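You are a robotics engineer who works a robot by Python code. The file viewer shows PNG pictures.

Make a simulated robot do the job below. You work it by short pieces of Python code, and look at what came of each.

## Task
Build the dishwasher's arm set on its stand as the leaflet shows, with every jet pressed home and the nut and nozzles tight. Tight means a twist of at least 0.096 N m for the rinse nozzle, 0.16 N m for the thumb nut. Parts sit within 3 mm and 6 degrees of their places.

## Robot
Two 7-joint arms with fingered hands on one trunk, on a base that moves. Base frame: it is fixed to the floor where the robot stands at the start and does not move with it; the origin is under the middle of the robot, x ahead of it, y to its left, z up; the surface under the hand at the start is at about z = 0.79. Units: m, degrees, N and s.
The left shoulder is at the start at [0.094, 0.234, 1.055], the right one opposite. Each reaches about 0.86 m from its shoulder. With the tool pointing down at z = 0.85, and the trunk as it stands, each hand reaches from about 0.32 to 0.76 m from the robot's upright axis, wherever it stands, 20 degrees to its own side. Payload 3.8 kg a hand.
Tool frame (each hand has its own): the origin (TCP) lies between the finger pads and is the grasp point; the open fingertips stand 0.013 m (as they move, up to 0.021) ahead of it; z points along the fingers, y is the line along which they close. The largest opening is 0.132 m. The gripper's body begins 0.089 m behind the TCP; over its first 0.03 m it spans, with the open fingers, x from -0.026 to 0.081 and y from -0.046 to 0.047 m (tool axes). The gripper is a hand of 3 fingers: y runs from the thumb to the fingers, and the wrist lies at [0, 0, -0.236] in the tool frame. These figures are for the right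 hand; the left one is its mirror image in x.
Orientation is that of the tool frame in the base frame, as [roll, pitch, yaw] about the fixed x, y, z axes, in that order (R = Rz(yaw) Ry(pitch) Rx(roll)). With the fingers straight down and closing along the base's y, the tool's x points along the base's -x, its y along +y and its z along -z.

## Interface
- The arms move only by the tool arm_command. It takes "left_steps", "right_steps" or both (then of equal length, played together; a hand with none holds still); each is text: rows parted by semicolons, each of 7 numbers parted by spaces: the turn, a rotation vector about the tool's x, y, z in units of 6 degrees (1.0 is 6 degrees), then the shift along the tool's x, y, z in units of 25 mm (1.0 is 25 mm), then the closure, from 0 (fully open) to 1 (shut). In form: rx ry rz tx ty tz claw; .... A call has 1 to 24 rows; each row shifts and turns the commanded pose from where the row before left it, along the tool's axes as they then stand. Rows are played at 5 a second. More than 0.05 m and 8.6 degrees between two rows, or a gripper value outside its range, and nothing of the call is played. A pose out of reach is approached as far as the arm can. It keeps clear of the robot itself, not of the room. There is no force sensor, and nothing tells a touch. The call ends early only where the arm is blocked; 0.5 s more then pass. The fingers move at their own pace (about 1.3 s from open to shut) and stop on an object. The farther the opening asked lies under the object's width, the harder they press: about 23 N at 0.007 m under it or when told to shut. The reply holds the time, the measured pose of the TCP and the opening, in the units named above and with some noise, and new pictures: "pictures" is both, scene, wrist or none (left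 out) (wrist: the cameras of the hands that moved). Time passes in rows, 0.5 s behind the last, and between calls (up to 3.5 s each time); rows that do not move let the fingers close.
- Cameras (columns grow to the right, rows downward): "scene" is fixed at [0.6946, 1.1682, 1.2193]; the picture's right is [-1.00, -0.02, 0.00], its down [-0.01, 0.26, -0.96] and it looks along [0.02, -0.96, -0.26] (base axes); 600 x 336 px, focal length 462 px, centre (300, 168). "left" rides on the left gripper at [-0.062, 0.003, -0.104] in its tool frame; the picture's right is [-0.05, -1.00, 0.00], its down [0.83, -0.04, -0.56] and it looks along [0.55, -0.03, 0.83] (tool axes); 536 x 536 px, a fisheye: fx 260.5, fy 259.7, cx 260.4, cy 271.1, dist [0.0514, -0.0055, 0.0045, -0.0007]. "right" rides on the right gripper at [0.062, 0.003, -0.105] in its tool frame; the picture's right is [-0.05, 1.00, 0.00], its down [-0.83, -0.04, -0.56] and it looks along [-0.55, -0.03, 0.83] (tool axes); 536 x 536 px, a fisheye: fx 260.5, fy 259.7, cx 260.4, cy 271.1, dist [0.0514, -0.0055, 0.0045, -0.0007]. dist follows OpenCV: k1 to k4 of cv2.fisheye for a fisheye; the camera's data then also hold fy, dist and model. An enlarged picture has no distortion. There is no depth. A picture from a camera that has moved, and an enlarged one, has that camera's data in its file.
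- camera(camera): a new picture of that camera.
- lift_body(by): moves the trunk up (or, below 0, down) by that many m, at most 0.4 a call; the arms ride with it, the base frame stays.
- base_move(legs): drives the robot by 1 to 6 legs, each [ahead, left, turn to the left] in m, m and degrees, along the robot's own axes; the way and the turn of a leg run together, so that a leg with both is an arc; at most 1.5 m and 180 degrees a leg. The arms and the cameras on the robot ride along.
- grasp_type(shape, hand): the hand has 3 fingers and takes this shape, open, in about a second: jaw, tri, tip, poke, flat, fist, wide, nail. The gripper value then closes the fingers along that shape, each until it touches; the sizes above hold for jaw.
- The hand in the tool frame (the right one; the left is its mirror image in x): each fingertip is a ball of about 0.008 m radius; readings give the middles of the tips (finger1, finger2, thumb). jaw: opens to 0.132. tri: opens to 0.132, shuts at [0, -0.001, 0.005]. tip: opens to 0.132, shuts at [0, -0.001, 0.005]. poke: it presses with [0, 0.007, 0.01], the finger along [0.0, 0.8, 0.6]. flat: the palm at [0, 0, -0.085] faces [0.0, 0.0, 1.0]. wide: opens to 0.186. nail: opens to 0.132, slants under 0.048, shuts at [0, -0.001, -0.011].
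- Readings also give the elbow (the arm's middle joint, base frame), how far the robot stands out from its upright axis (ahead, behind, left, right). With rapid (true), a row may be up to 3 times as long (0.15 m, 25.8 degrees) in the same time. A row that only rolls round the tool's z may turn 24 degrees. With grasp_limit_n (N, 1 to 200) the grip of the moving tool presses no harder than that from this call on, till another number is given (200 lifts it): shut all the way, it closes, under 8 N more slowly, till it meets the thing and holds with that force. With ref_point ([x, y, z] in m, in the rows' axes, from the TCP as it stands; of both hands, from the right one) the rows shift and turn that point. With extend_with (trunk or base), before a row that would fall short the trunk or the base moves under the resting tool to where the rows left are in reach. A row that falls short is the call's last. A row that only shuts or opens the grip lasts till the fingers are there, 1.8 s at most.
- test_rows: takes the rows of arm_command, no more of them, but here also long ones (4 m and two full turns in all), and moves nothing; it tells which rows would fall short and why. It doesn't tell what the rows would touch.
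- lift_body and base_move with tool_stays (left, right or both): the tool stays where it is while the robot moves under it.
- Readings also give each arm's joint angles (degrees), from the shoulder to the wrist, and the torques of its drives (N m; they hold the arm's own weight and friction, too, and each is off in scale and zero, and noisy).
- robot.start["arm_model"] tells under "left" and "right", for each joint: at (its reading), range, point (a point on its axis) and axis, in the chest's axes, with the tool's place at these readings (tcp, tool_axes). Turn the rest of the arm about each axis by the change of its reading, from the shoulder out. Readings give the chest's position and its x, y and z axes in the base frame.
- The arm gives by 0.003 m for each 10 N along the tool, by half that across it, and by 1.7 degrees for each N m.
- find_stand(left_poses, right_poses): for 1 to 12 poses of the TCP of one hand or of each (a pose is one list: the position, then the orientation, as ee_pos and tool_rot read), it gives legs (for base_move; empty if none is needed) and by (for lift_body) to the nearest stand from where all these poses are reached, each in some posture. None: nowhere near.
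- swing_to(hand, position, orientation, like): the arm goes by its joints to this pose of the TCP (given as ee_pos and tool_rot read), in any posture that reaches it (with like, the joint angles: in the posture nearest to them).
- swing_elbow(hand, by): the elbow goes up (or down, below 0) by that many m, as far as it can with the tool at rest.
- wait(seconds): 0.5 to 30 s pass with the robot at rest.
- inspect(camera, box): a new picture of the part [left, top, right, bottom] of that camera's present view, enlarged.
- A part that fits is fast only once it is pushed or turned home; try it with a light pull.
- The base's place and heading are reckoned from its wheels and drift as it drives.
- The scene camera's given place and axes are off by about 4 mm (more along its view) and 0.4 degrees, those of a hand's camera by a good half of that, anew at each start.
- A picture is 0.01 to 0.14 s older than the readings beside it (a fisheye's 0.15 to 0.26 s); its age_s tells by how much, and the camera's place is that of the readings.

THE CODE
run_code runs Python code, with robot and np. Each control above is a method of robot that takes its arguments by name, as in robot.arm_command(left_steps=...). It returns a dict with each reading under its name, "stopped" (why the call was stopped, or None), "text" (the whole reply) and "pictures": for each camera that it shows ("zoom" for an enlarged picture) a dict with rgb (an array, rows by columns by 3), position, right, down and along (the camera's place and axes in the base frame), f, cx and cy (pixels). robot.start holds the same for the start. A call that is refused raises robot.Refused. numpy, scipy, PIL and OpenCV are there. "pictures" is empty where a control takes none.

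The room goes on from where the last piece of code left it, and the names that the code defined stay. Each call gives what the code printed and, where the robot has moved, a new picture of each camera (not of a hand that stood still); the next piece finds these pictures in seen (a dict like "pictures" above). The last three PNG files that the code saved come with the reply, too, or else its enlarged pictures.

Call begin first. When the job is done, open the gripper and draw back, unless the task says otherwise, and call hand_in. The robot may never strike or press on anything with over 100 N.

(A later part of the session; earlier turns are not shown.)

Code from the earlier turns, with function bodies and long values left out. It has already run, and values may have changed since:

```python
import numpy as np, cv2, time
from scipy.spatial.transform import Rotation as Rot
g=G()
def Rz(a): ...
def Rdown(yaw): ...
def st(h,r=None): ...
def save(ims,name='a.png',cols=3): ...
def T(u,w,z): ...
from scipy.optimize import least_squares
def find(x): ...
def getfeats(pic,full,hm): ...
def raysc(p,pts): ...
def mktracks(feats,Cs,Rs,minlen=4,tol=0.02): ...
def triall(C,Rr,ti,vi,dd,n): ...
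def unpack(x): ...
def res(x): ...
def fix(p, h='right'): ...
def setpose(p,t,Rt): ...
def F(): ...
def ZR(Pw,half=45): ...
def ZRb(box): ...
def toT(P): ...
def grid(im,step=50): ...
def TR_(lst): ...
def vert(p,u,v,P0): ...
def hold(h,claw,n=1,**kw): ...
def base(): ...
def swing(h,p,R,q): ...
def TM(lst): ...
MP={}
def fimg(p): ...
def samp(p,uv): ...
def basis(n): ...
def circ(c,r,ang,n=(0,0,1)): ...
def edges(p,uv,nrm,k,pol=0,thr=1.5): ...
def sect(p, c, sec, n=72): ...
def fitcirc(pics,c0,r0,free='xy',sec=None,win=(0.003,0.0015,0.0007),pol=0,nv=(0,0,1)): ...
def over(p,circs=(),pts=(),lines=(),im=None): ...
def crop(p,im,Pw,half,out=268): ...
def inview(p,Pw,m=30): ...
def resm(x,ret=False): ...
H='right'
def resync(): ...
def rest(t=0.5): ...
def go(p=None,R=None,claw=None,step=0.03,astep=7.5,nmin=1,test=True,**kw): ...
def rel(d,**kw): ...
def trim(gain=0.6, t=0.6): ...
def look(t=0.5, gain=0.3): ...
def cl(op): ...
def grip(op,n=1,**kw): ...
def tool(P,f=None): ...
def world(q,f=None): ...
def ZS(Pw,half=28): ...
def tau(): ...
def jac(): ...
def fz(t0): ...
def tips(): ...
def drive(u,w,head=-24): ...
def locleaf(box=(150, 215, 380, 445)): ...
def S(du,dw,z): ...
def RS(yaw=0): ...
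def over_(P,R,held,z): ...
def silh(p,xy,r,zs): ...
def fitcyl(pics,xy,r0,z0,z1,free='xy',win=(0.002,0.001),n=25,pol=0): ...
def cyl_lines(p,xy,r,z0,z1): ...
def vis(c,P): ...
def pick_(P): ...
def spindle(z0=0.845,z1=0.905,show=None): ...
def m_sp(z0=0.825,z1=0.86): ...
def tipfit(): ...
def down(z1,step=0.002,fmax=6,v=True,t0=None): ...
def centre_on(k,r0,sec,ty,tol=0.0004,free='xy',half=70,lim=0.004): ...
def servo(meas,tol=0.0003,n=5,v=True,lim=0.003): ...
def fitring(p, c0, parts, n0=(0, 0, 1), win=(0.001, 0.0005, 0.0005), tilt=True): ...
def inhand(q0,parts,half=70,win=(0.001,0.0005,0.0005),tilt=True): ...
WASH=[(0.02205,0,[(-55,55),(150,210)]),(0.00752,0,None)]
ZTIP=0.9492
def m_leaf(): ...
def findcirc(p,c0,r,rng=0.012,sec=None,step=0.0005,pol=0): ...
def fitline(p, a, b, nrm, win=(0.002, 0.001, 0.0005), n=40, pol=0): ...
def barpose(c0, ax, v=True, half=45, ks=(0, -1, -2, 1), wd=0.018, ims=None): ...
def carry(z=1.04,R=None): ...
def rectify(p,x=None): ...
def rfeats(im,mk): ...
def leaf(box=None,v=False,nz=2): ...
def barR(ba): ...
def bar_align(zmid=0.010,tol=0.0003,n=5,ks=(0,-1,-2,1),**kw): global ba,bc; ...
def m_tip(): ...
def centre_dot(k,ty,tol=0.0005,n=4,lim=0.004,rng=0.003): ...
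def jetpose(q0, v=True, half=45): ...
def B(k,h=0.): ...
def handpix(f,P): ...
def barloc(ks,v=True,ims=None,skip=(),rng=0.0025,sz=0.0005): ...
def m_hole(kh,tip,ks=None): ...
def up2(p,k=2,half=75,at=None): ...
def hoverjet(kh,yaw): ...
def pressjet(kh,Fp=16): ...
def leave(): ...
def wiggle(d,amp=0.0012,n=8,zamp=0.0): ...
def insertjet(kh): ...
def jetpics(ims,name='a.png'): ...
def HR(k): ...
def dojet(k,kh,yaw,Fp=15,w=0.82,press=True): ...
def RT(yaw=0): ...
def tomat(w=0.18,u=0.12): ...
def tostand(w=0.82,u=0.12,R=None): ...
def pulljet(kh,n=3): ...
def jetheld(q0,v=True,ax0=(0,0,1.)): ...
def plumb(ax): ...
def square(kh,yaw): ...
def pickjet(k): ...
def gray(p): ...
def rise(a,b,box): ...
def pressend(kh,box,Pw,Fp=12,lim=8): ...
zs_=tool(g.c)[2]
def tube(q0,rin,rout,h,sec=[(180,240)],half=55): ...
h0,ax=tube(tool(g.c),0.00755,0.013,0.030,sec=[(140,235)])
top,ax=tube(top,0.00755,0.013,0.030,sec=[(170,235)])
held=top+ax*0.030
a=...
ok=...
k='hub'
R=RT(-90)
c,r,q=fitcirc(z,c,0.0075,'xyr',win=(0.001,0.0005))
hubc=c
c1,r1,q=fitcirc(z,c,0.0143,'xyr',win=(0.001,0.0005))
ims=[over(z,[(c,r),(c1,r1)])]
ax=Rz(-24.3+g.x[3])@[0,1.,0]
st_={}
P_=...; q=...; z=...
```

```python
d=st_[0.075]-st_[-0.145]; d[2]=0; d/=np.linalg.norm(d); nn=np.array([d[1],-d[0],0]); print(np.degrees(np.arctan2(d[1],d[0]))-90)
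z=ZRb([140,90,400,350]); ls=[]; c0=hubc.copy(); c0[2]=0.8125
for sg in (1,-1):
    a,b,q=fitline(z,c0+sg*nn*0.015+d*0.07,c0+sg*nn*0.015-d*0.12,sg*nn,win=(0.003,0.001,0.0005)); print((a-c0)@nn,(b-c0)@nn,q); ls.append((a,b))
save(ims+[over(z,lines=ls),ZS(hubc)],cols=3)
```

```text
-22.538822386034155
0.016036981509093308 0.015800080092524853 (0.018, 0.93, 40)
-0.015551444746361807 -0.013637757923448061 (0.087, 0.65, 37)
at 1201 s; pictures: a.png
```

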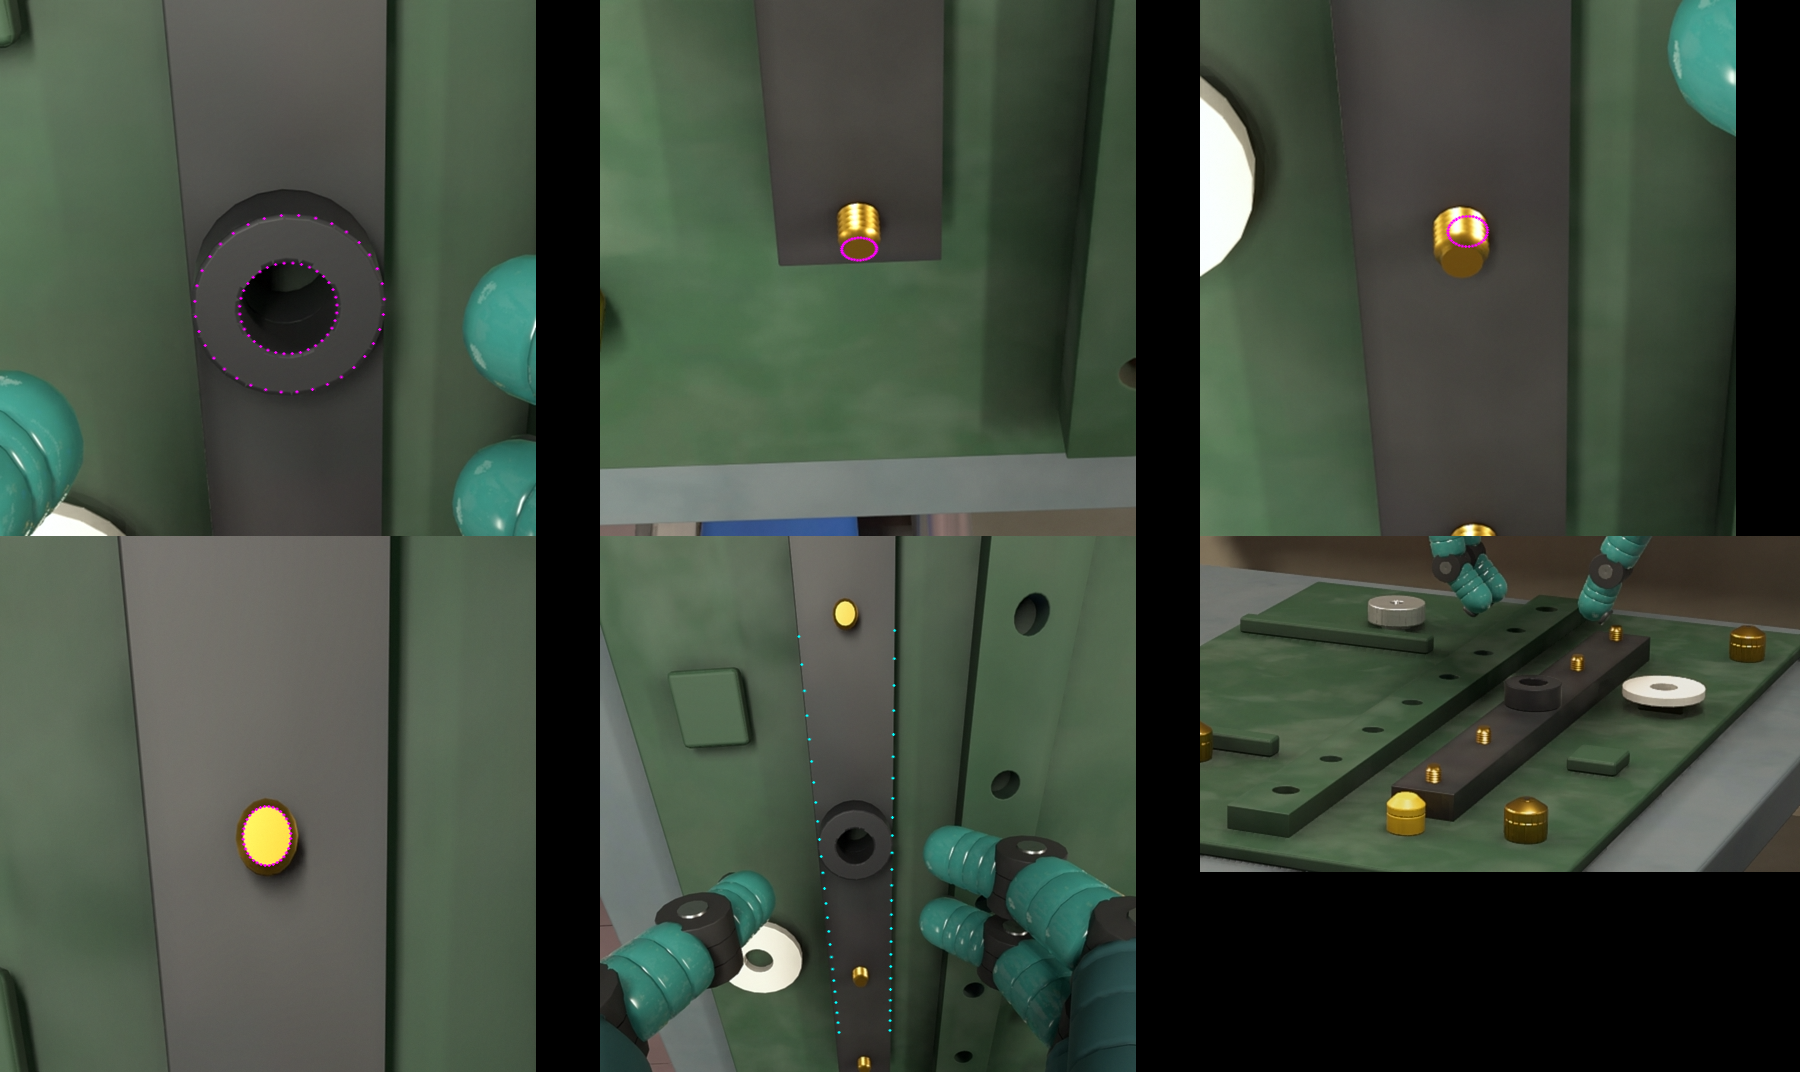

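```python
R=Rdown(-22.6-90)
go(over_(hubc,R,np.zeros(3),0.845),R,step=0.008); trim(); centre_on('hub',0.0075,None,0.0,half=45,tol=0.0006)
down(0.818,step=0.006,fmax=3,v=False); centre_on('hub',0.0075,None,0.0,half=45,tol=0.0007,lim=0.003); ok=down(0.8135,step=0.001,fmax=2.0)
if not ok: rel([0,0,0.0008])
def rinsepose(c0,ax,v=True,ims=None):
    rs=[]; up=np.array([0,0,1.])
    for d,h,r0,pol in ((0,0,0.0075,1),(0.075,-0.005,0.003,-1),(-0.075,-0.005,0.003,0),(-0.145,-0.005,0.003,0)):
        P_=c0+ax*d+up*h; z=ZR(P_,45); c=findcirc(z,P_,r0,0.0025 if d>=0 else 0.0012,pol=pol); c,r,q=fitcirc(z,c,r0,'xy',sec=None if d>=0 else [(-80,80)],win=(0.0008,0.0005))
        if ims is not None: ims.append(crop(z,over(z,[(c,r)]),c,150))
        if q[1]>0.8: rs.append((d,h,z['position'],(c-z['position'])/np.linalg.norm(c-z['position'])))
    def f(x):
        a=x[3:]/np.linalg.norm(x[3:]); return np.r_[np.concatenate([np.cross(x[:3]+a*d+up*h-o,dd) for d,h,o,dd in rs])*1000,np.linalg.norm(x[3:])-1,(x[2]-c0[2])*50]
    s=least_squares(f,np.r_[c0,ax]); c=s.x[:3];a=s.x[3:]/np.linalg.norm(s.x[3:]); at=a@g.full['tR']
    if v: print('rinse',np.round(tool(c)*1000,2),'yaw',round(np.degrees(at[1]/at[0]),2),'pitch',round(np.degrees(at[2]/at[0]),2),'n',len(rs),'res',round(np.abs(s.fun).max(),2))
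    return c,a
look(); ims=[]; c,a=rinsepose(g.c,d,ims=ims); t_free=tau()
grip(0.0,grasp_limit_n=20); look(0.8); print(g.last['right_opening'],tips()); c,a=rinsepose(c,a); bc,ba=tool(c),a@g.full['tR']
rel([0,0,0.03],step=0.006); look(); print('load',fz(t_free)); c,a=rinsepose(world(bc),g.full['tR']@ba,ims=ims); bc,ba=tool(c),a@g.full['tR']
save(ims,'a.png',cols=4); save([ZS(g.cp,40)],'b.png')
```

```text
off [ 1.02 -0.89]  off [0.58 0.55]  off [0.68 0.49]  off [ 0.23 -0.42]
  off [0.31 0.3 ]
0.8170:0.6 0.8160:0.6 0.8150:0.3 0.8140:0.8 0.8135:0.5 
rinse [ -0.68  -0.04 -11.75] yaw -0.18 pitch 0.41 n 3 res 0.02
0.0287 [[11.5, 21.0, 4.6], [-12.1, 21.6, 5.1], [0.2, -21.9, 2.8]]
rinse [ -0.71   0.51 -12.3 ] yaw -0.24 pitch 0.11 n 4 res 0.2
load -0.6434275287582737
rinse [ -0.63   0.55 -12.25] yaw -0.3 pitch 0.42 n 4 res 0.2
at 1217 s; pictures: scene, right, a.png, b.png
```

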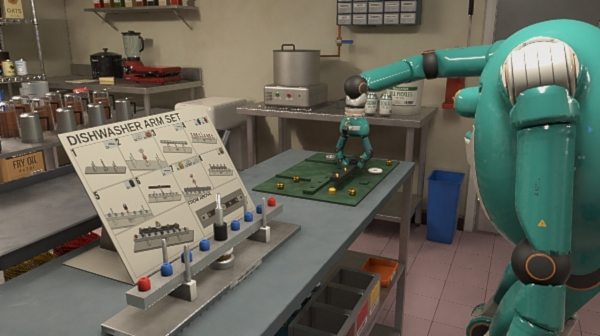

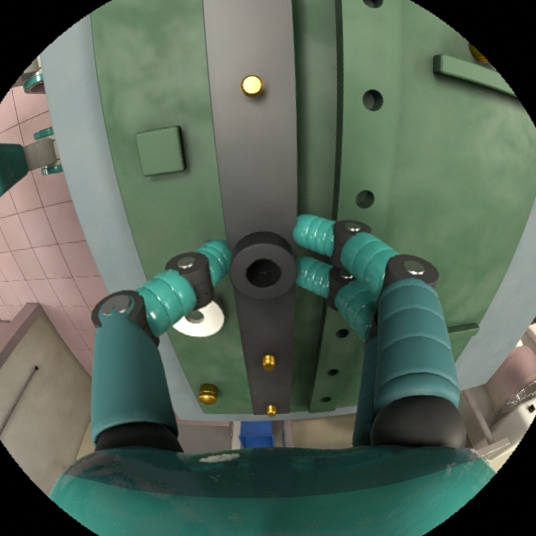

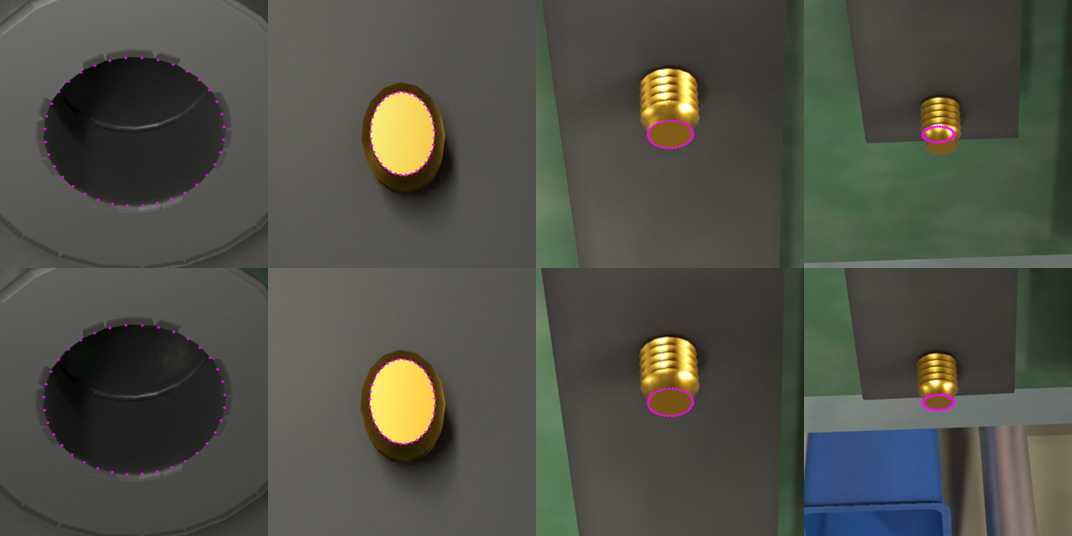

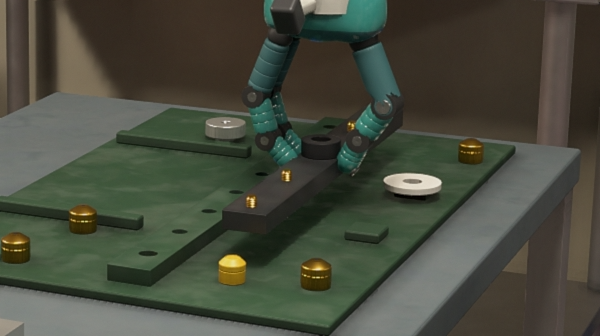

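```python
ba[2]=0.002; ba/=np.linalg.norm(ba)
carry(1.03,g.cR); o=toT(g.x[:3]); drive(0.12+o[0],0.80+o[1],-24.3+g.x[3]); look(0)
go(T(0.57+o[0],0.70+o[1],1.02),step=0.015); look(); leaf(); leaf(v=True)
c,a=rinsepose(world(bc),g.full['tR']@ba)
R=barR(ba); go(over_(g.sp,R,bc,1.0),R,step=0.012); go([g.cp[0],g.cp[1],0.970],step=0.008)
bar_align(zmid=0.026,tol=0.0006,n=4,ks=None)
ok=down(0.938,step=0.004,fmax=3)
look(); leaf(v=True); z=ZR(world(bc),50)
save([over(z,[(S(0,0,ZTIP),.003),(world(bc),.0075)]),ZS(S(0,0,0.92),60)])
```

```text
leaflet [ 1.77 24.17  0.06] 2.32 inliers 1034 of 1179
rinse [ -0.58   0.03 -11.83] yaw -0.3 pitch 0.51 n 3 res 0.15
  off(u,w) [0.08 1.1 ] rot [-0.21 -0.03  0.01]
  off(u,w) [-0.41 -0.09] rot [0.29 0.15 0.05]
0.9658:-0.4 0.9618:0.5 0.9578:0.2 0.9538:0.4 0.9498:-0.7 0.9458:-0.5 0.9418:-0.4 0.9380:-0.2 
leaflet [ 1.   23.97  0.1 ] 2.34 inliers 353 of 434
at 1239 s; pictures: scene, right, left, a.png
```

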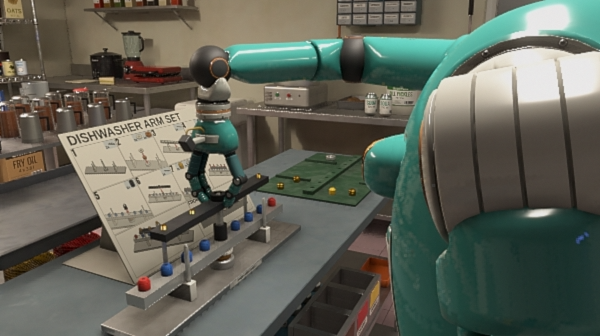

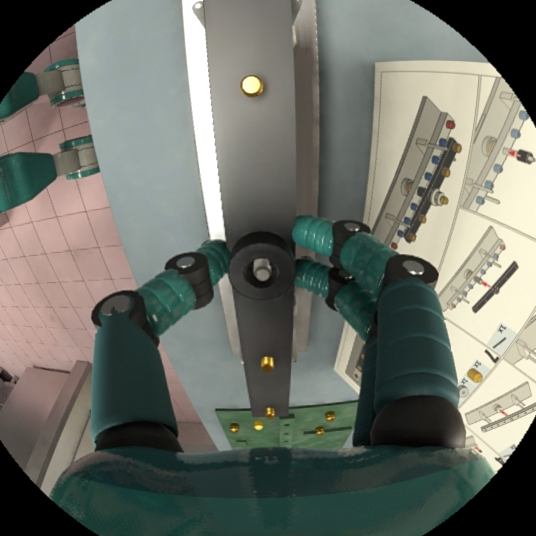

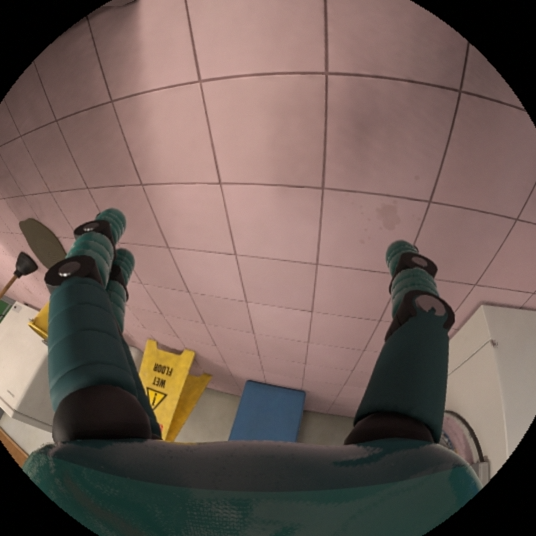

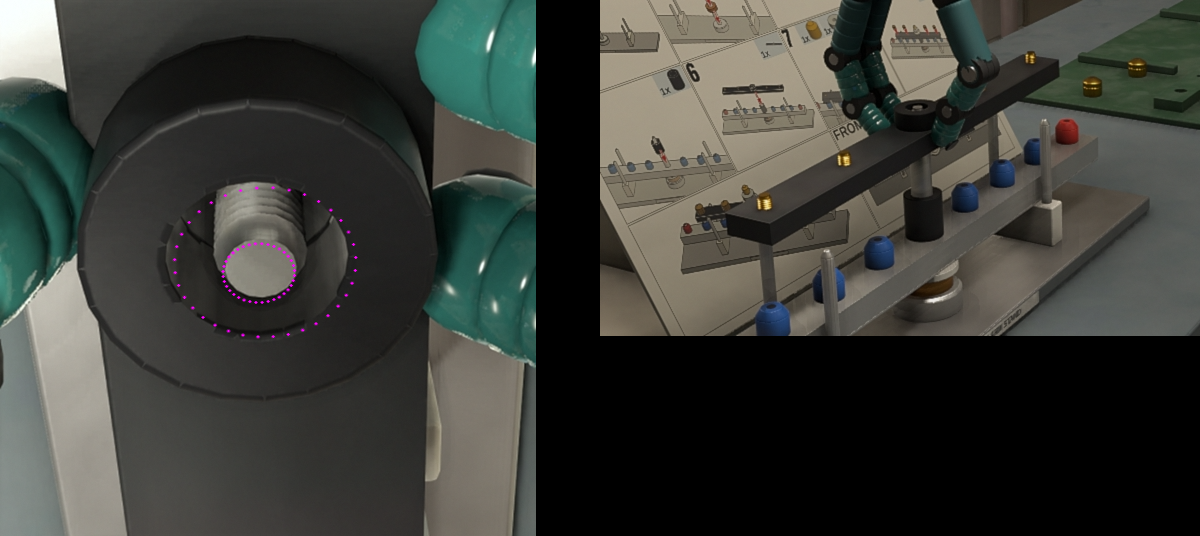

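```python
def m_hub():
    global bc
    leaf(); t=tipfit(); c,r,q=fitcirc(g.z,world(bc),0.0075,'xy',[(60,130),(230,300),(-40,40)],win=(0.0012,0.0006,0.0005))
    if q[1]>0.7: bc=tool(c)
    return (t-world(bc))[:2]
servo(m_hub,tol=0.0004,n=4); print(bc*1000,'rot',toT(np.degrees(Rot.from_matrix(barR(ba)@g.full['tR'].T).as_rotvec())))
t0=tau()
ok=down(0.926,step=0.0013,fmax=3,t0=t0) and down(0.905,step=0.003,fmax=3,t0=t0) and down(0.898,step=0.001,fmax=3,t0=t0)
look(); save([ZR(world(bc),80),ZS(S(0,0,0.89),60),ZS(S(0,0,0.89),28)])
```

```text
off [-1.06  0.21]  off [-0.17 -0.3 ]
[ -0.3003  -0.1316 -12.2478] rot [0.3003 0.1356 0.1004]
0.9369:0.7 0.9356:0.4 0.9343:0.0 0.9330:0.4 0.9317:1.5 0.9304:0.6 0.9291:0.8 0.9278:0.4 0.9265:0.5 0.9260:-0.2 
0.9230:0.5 0.9200:-0.1 0.9170:0.5 0.9140:-0.3 0.9110:0.1 0.9080:0.9 0.9050:0.2 
0.9040:0.7 0.9030:0.7 0.9020:2.4 0.9010:6.2 CONTACT
at 1252 s; pictures: scene, right, a.png
```

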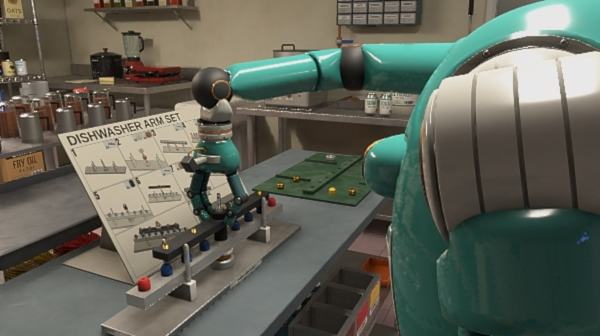

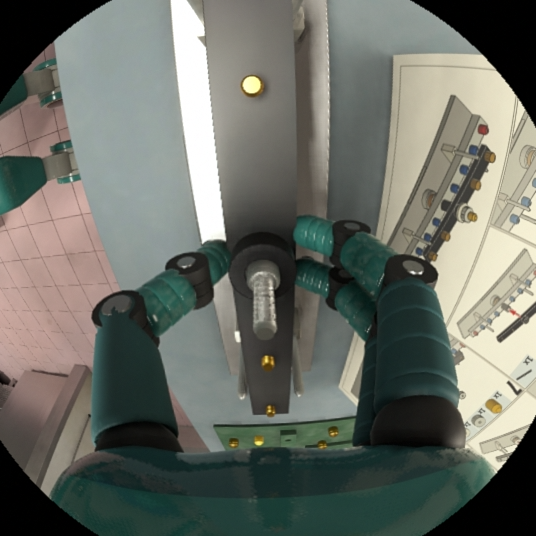

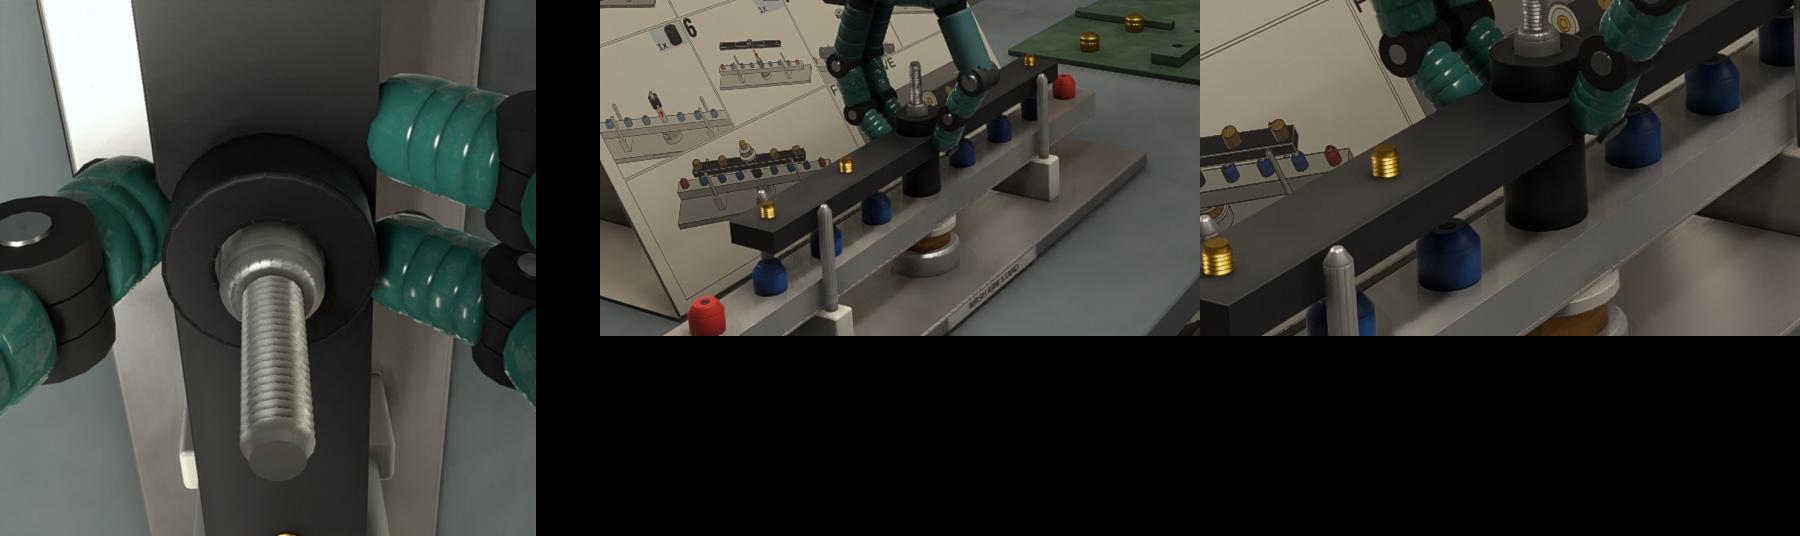

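```python
rel([0,0,0.0012]); grip(0.042,grasp_limit_n=200); rest(); leave()
tomat(0.12,0.10)
k='washA'; R=RT(0); P_=MP[k]+g.moff; ty=0.002
go(over_(P_,R,np.array([0,ty,0]),0.93),R,claw=cl(0.054)); go([g.cp[0],g.cp[1],0.850]); trim(); look()
z=ZR(P_,80); c=findcirc(z,P_,0.02205,0.014,pol=-1); c,r,q=fitcirc(z,c,0.02205,'xyr',win=(0.001,0.0007)); print(toT(c-P_)*1000,r,q); assert q[1]>0.85; g.moff=c-MP[k]
go(over_(c,g.cR,np.array([0,ty,0]),0.829),step=0.006); centre_on(k,0.02205,[(-60,60),(130,230)],ty,half=80,tol=0.0006)
ok=down(0.8155,step=0.004,fmax=3,v=False); centre_on(k,0.02205,[(-60,60),(130,230)],ty,half=80,tol=0.0007)
for i in range(3):
    look(); h0,n0=inhand(tool(g.c),WASH,80,win=(0.002,0.001,0.0005),tilt=False)
    if abs(h0[2]-0.0021)<0.0004: break
    rel([0,0,-0.8*(h0[2]-0.0021)])
grip(0.0,grasp_limit_n=10); look(0.8); h1,n1=inhand(h0,WASH,80,win=(0.002,0.001,0.0005)); a=g.him
rel([0,0,0.04],step=0.008); look(); held,hn=inhand(h1,WASH,80)
save([a,g.him,ZS(g.cp)])
```

```text
[6.8631 0.7527 0.    ] 0.02191426980945347 (0.032, 1.0, 72)
  off [ 0.66 -0.24]  off [ 0.83 -0.15]  off [-0.15 -0.43]
  off [ 0.37 -0.45]
in hand [0.16 1.53 4.34] tilt [-0.  0.] (0.025, 1.0, 110) open 0.0531
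in hand [0.27 1.65 1.94] tilt [-0.  0.] (0.026, 1.0, 110) open 0.0531
in hand [0.11 2.62 1.78] tilt [-0.2 -0.6] (0.03, 0.99, 110) open 0.035
in hand [0.33 2.65 1.36] tilt [ 0.2 -0.6] (0.04, 0.98, 110) open 0.035
at 1283 s; pictures: scene, right, left, a.png
```

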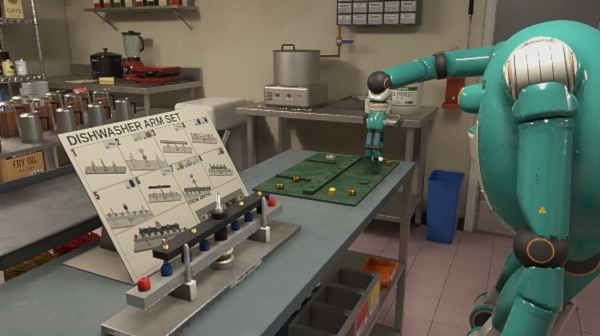

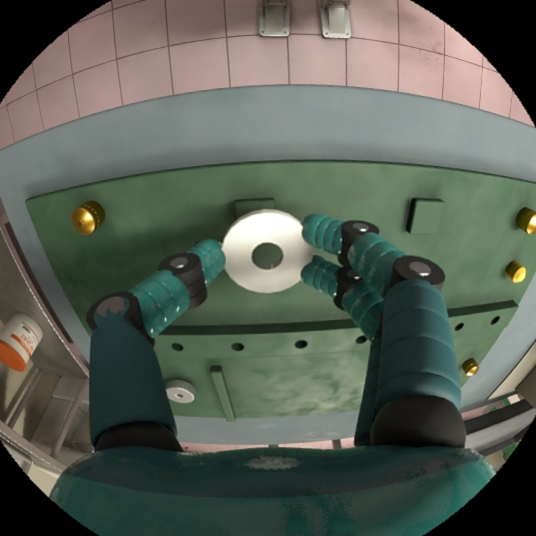

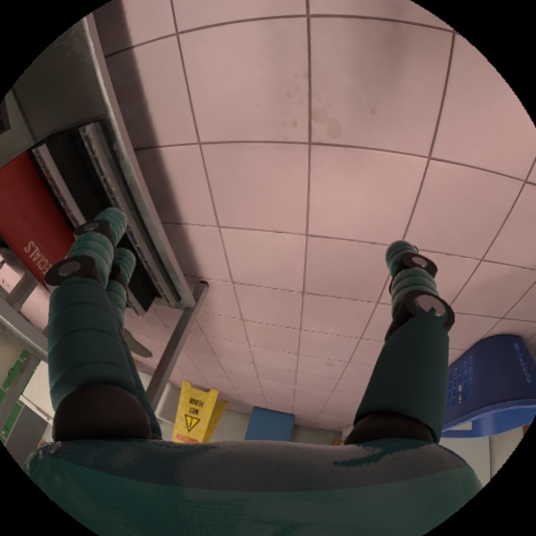

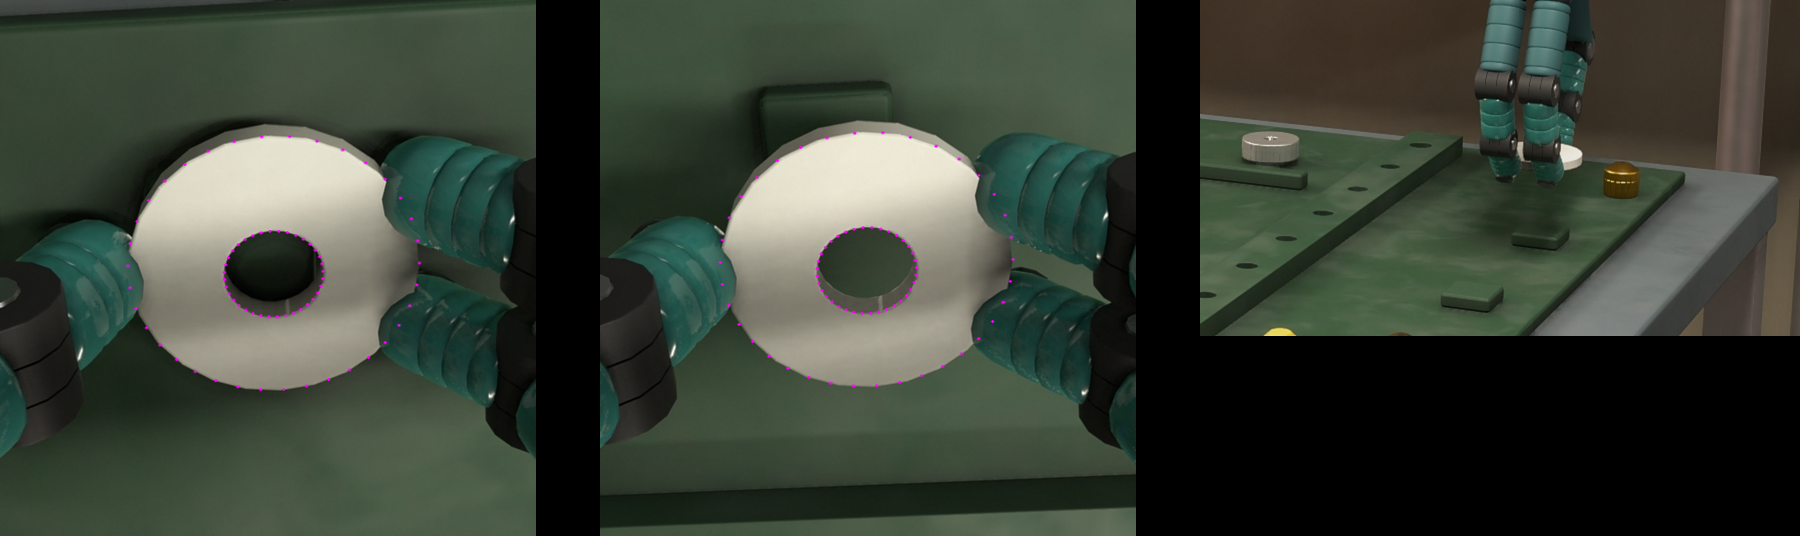

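```python
tostand(0.82,R=RT(0))
go(over_(g.sp,RS(0),held,0.985),RS(0),step=0.02); trim(); look()
held,hn=inhand(held,WASH,80); held[:]=held+(0.0016-held[2])*np.array([-0.59,0,1])
go([g.cp[0],g.cp[1],0.962],step=0.008); servo(m_leaf,tol=0.0008,n=3)
ok=down(0.930,step=0.005,fmax=3)
if ok:
    servo(m_tip,tol=0.0004,n=4); ok=down(0.917,step=0.001,fmax=2.2)
look(); a=ZR(world(held),80); b=ZS(S(0,0,0.92))
if abs(g.cp[2]-0.9195)<0.002:
    rel([0,0,0.0006]); grip(0.054,grasp_limit_n=200); rest(); leave(); look()
save([a,b,ZS(S(0,0,0.92))])
```

```text
leaflet [-0.02 22.77  0.01] 2.41 inliers 1119 of 1242
in hand [0.03 2.61 1.63] tilt [-0.1 -0.5] (0.027, 1.0, 110) open 0.035
  off [-0.01 -1.11]  off [-1.01 -0.7 ]  off [0.49 0.3 ]
0.9583:0.8 0.9533:0.9 0.9483:1.2 0.9433:0.1 0.9383:-0.5 0.9333:0.4 0.9300:0.5 
  off [0.82 0.84]  off [ 0.05 -0.02]
0.9291:0.1 0.9281:0.5 0.9271:0.1 0.9261:0.3 0.9251:0.6 0.9241:0.8 0.9231:1.4 0.9221:1.2 0.9211:0.8 0.9201:1.2 0.9191:2.7 CONTACT
at 1316 s; pictures: scene, right, left, a.png
```

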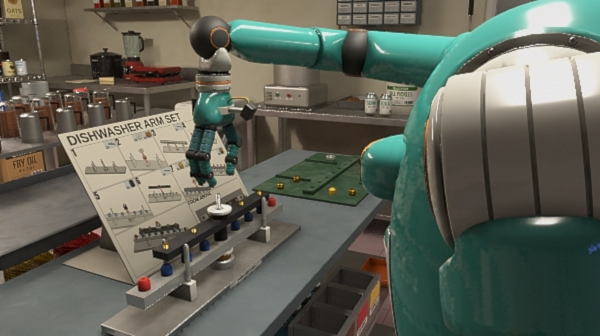

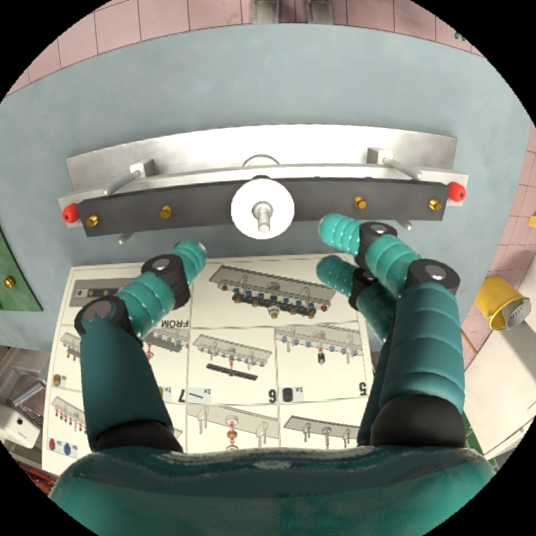

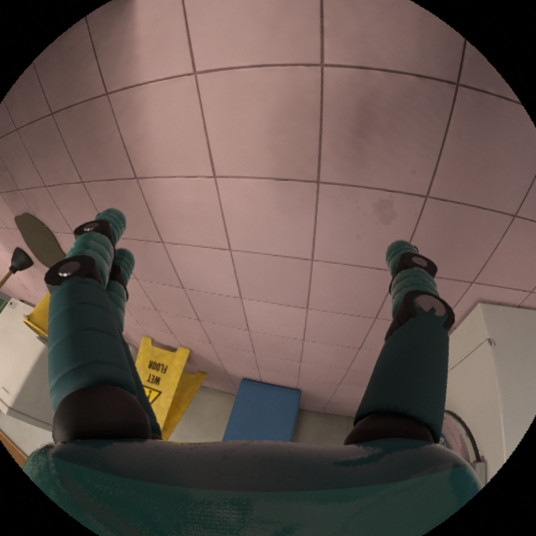

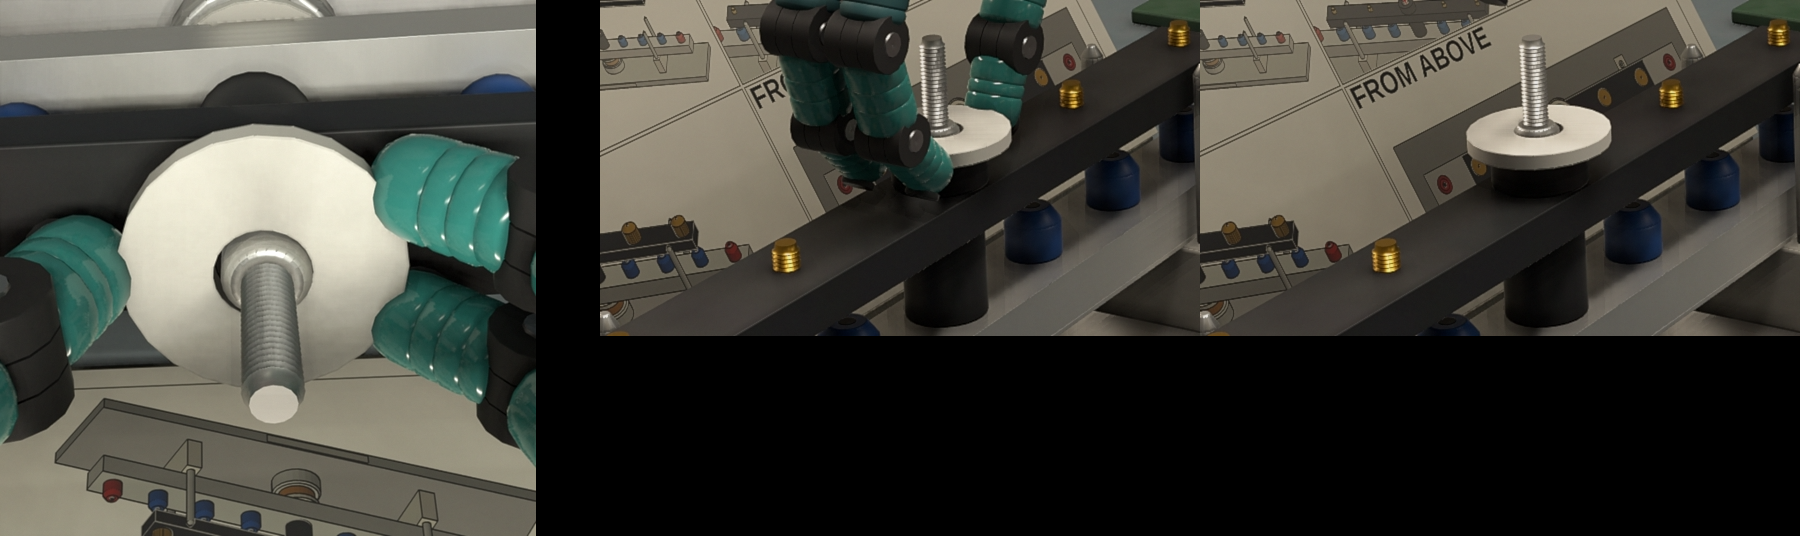

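```python
look(); leaf(); c,r,q=fitcirc(ZR(S(0,0,0.918),60),S(0,0,0.918),0.02205,'xyz'); print('washer top',c[2],q)
tomat(0.02,0.16)
k='nut'; R=RT(0); P_=MP[k]+g.moff; ty=0.002
go(over_(P_,R,np.array([0,ty,0]),0.93),R,claw=cl(0.044)); go([g.cp[0],g.cp[1],0.850]); trim(); look()
z=ZR(P_,80); c=findcirc(z,P_,0.017,0.014,pol=-1); c,r,q=fitcirc(z,c,0.017,'xyr',[(-90,90)],win=(0.001,0.0007)); print(toT(c-P_)*1000,r,q); g.moff=c-MP[k]
z=ZR(c,45)
c1,r1,q=fitcirc(z,c,0.004,'xyr',win=(0.0008,0.0005)); print(toT(c1-c)*1000,r1,q)
c2,r2,q=fitcirc(z,c-[0,0,0.013],r,'z',[(140,220)],win=(0.002,0.0005)); print(c2-c,q)
save([over(z,[(c,r),(c1,r1),(c2,r2)]),z,ZS(c+[0,0,0.01])])
```

```text
washer top 0.9204279726741605 (0.174, 0.65, 72)
[ 8.3768 11.816   0.    ] 0.016868830431521202 (0.052, 0.92, 37)
[ 0.1055 -0.0719  0.    ] 0.004433369122324585 (0.088, 0.86, 72)
[ 0.      0.     -0.0112] (0.07, 1.0, 17)
at 1332 s; pictures: scene, right, left, a.png
```

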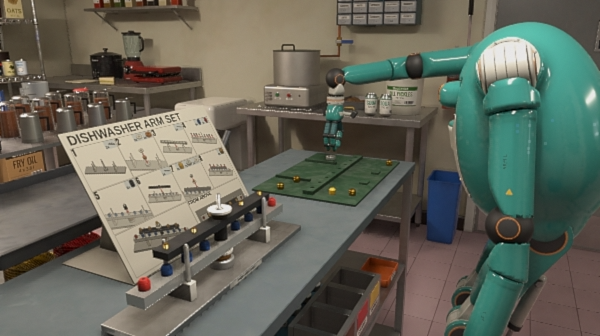

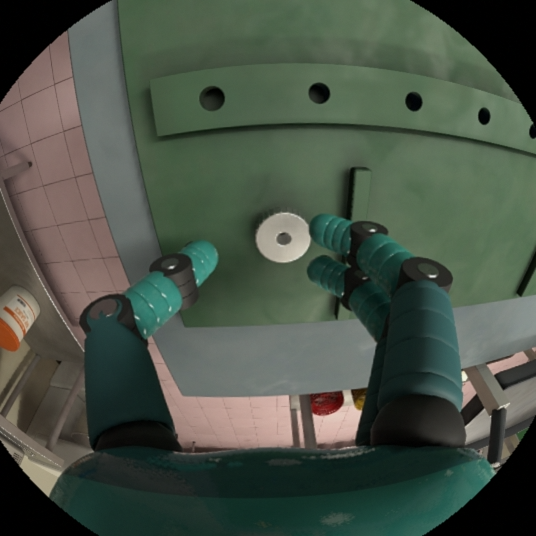

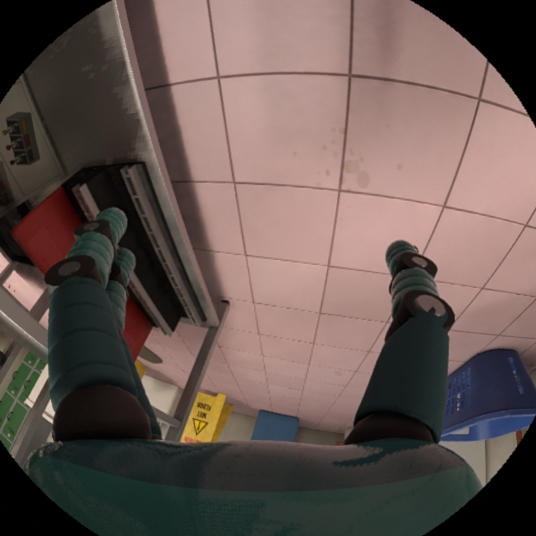

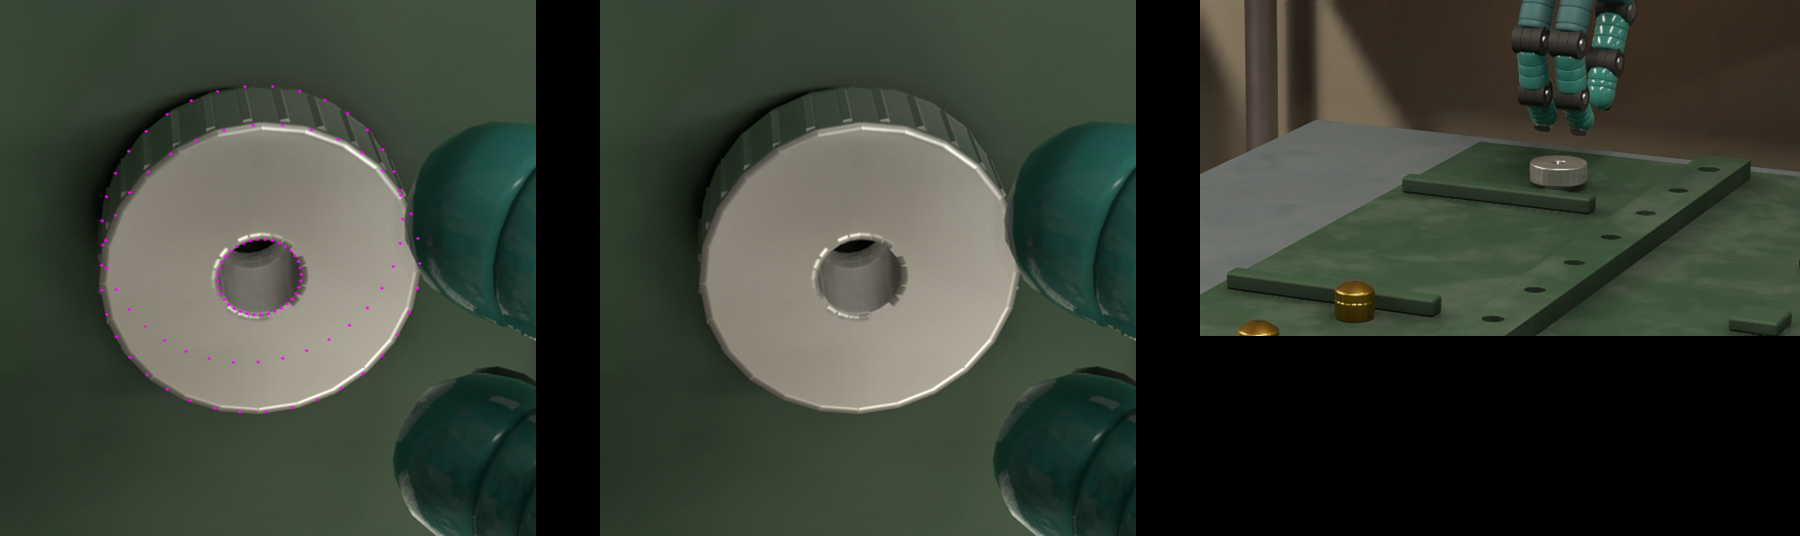

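```python
NUT=[(0.01690,0,[(-55,55),(150,210)]),(0.00443,0,None)]
go(over_(c,g.cR,np.array([0,ty,0]),0.832),step=0.006); centre_on(k,0.0169,[(-70,70),(140,220)],ty,half=60,tol=0.0006)
ok=down(0.8165,step=0.004,fmax=3,v=False); centre_on(k,0.0169,[(-60,60),(150,210)],ty,half=60,tol=0.0007)
ok=down(0.8135,step=0.001,fmax=2.0)
if not ok: rel([0,0,0.0008])
look(); print(tool(g.c)*1000); h0,n0=inhand(tool(g.c),NUT,60,win=(0.0015,0.0008,0.0005),tilt=False)
grip(0.0,grasp_limit_n=12); look(0.8); h1,n1=inhand(h0,NUT,60,win=(0.0015,0.0008,0.0005)); a=g.him
rel([0,0,0.04],step=0.008); look(); held,hn=inhand(h1,NUT,60)
save([a,g.him,ZS(g.cp)])
```

```text
off [-0.5   0.16]
  off [-1.22 -0.37]  off [0.06 0.01]
0.8154:0.1 0.8144:0.4 0.8135:0.5 
[-0.0233  1.7563  0.0823]
in hand [ 0.73  2.14 -1.36] tilt [0. 0.] (0.061, 0.88, 110) open 0.0444
in hand [ 1.19  1.33 -2.12] tilt [-0.1 -0.9] (0.073, 0.85, 110) open 0.0254
in hand [ 0.92  1.67 -1.65] tilt [-0.9 -2. ] (0.063, 0.9, 109) open 0.0255
at 1343 s; pictures: scene, right, a.png
```

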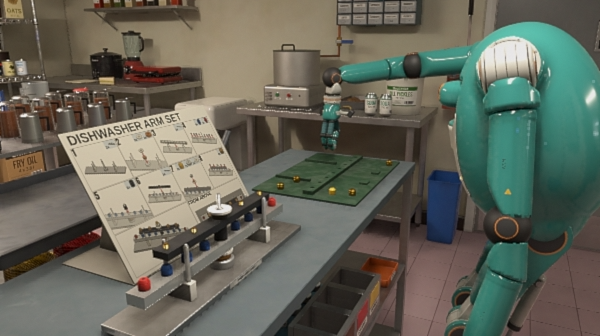

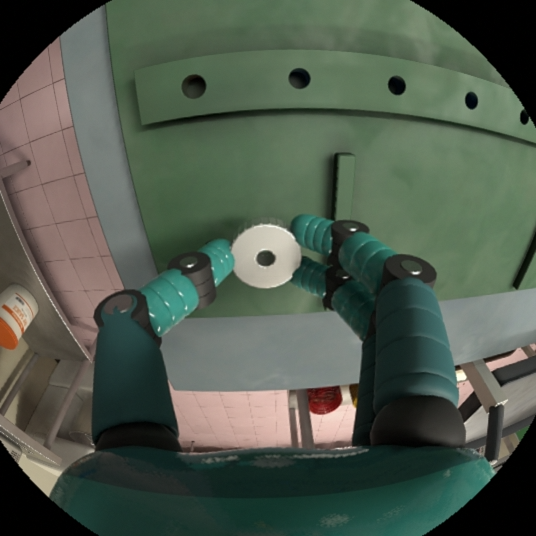

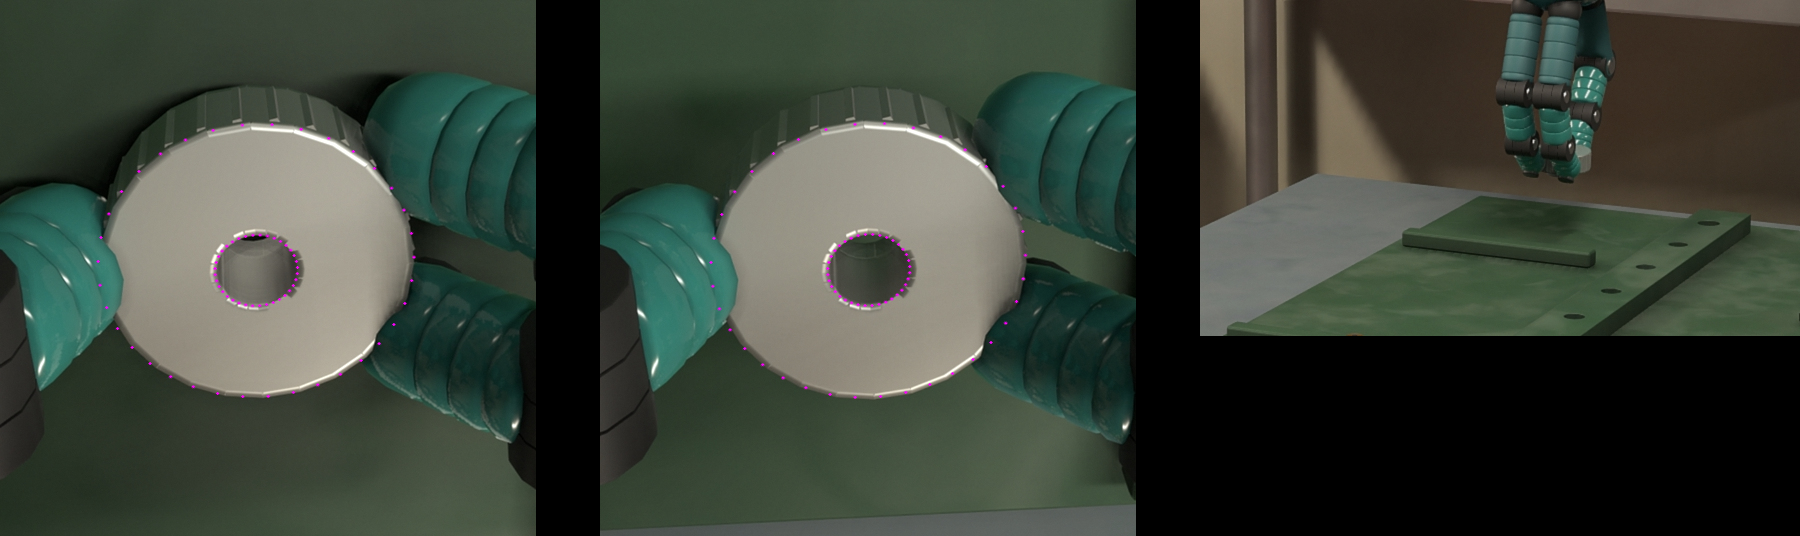

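```python
tostand(0.84,R=RT(0))
held=np.array([0.0004,0.0017,-0.0007])
go(over_(g.sp,RS(0),held,1.0),RS(0),step=0.02); look(); leaf(); st(H)
q7=g.last['right_joint angles'][6]; print(g.last['text'].split('allow')[-1][:80] if 'allow' in g.last['text'] else '')
Y0=float(min(120,q7+160)); print(Y0)
go(over_(g.sp,RS(Y0),held,0.985),RS(Y0)); trim(); look(); leaf(v=True); st(H)
h,hn=inhand(held,[(0.01705,0,[(-55,55),(150,210)]),(0.00443,0,None)],60); held=h.copy()
go(over_(g.sp,g.cR,held,0.968),step=0.006); servo(m_leaf,tol=0.0004,n=4)
save([g.him,ZS(S(0,0,0.95))])
```

```text
leaflet [-3.02 25.98  0.01] 2.85 inliers 979 of 1102
right [0.8645, 0.4016, 1.0007] [-179.9, 0.3, 158.0] open 0.0252 q [94.7, 58.1, -63.1, 94.8, 94.0, -97.5, -32.5] tau [15.81, 5.52, 7.44, -0.04, 0.06, -0.09, 0.02]

120.0
leaflet [-4.31 25.52  0.22] 2.86 inliers 1047 of 1351
right [0.8653, 0.403, 0.9847] [-179.8, 0.1, -81.6] open 0.0238 q [92.0, 57.1, -61.4, 94.4, 91.9, -97.4, -153.3] tau [15.91, 5.28, 7.34, -0.14, 0.01, -0.11, 0.0]
in hand [ 3.43  1.07 -5.9 ] tilt [ 7.6 -2. ] (0.168, 0.6, 101) open 0.0238
  off [-0.13 -0.1 ]
at 1365 s; pictures: scene, right, left, a.png
```

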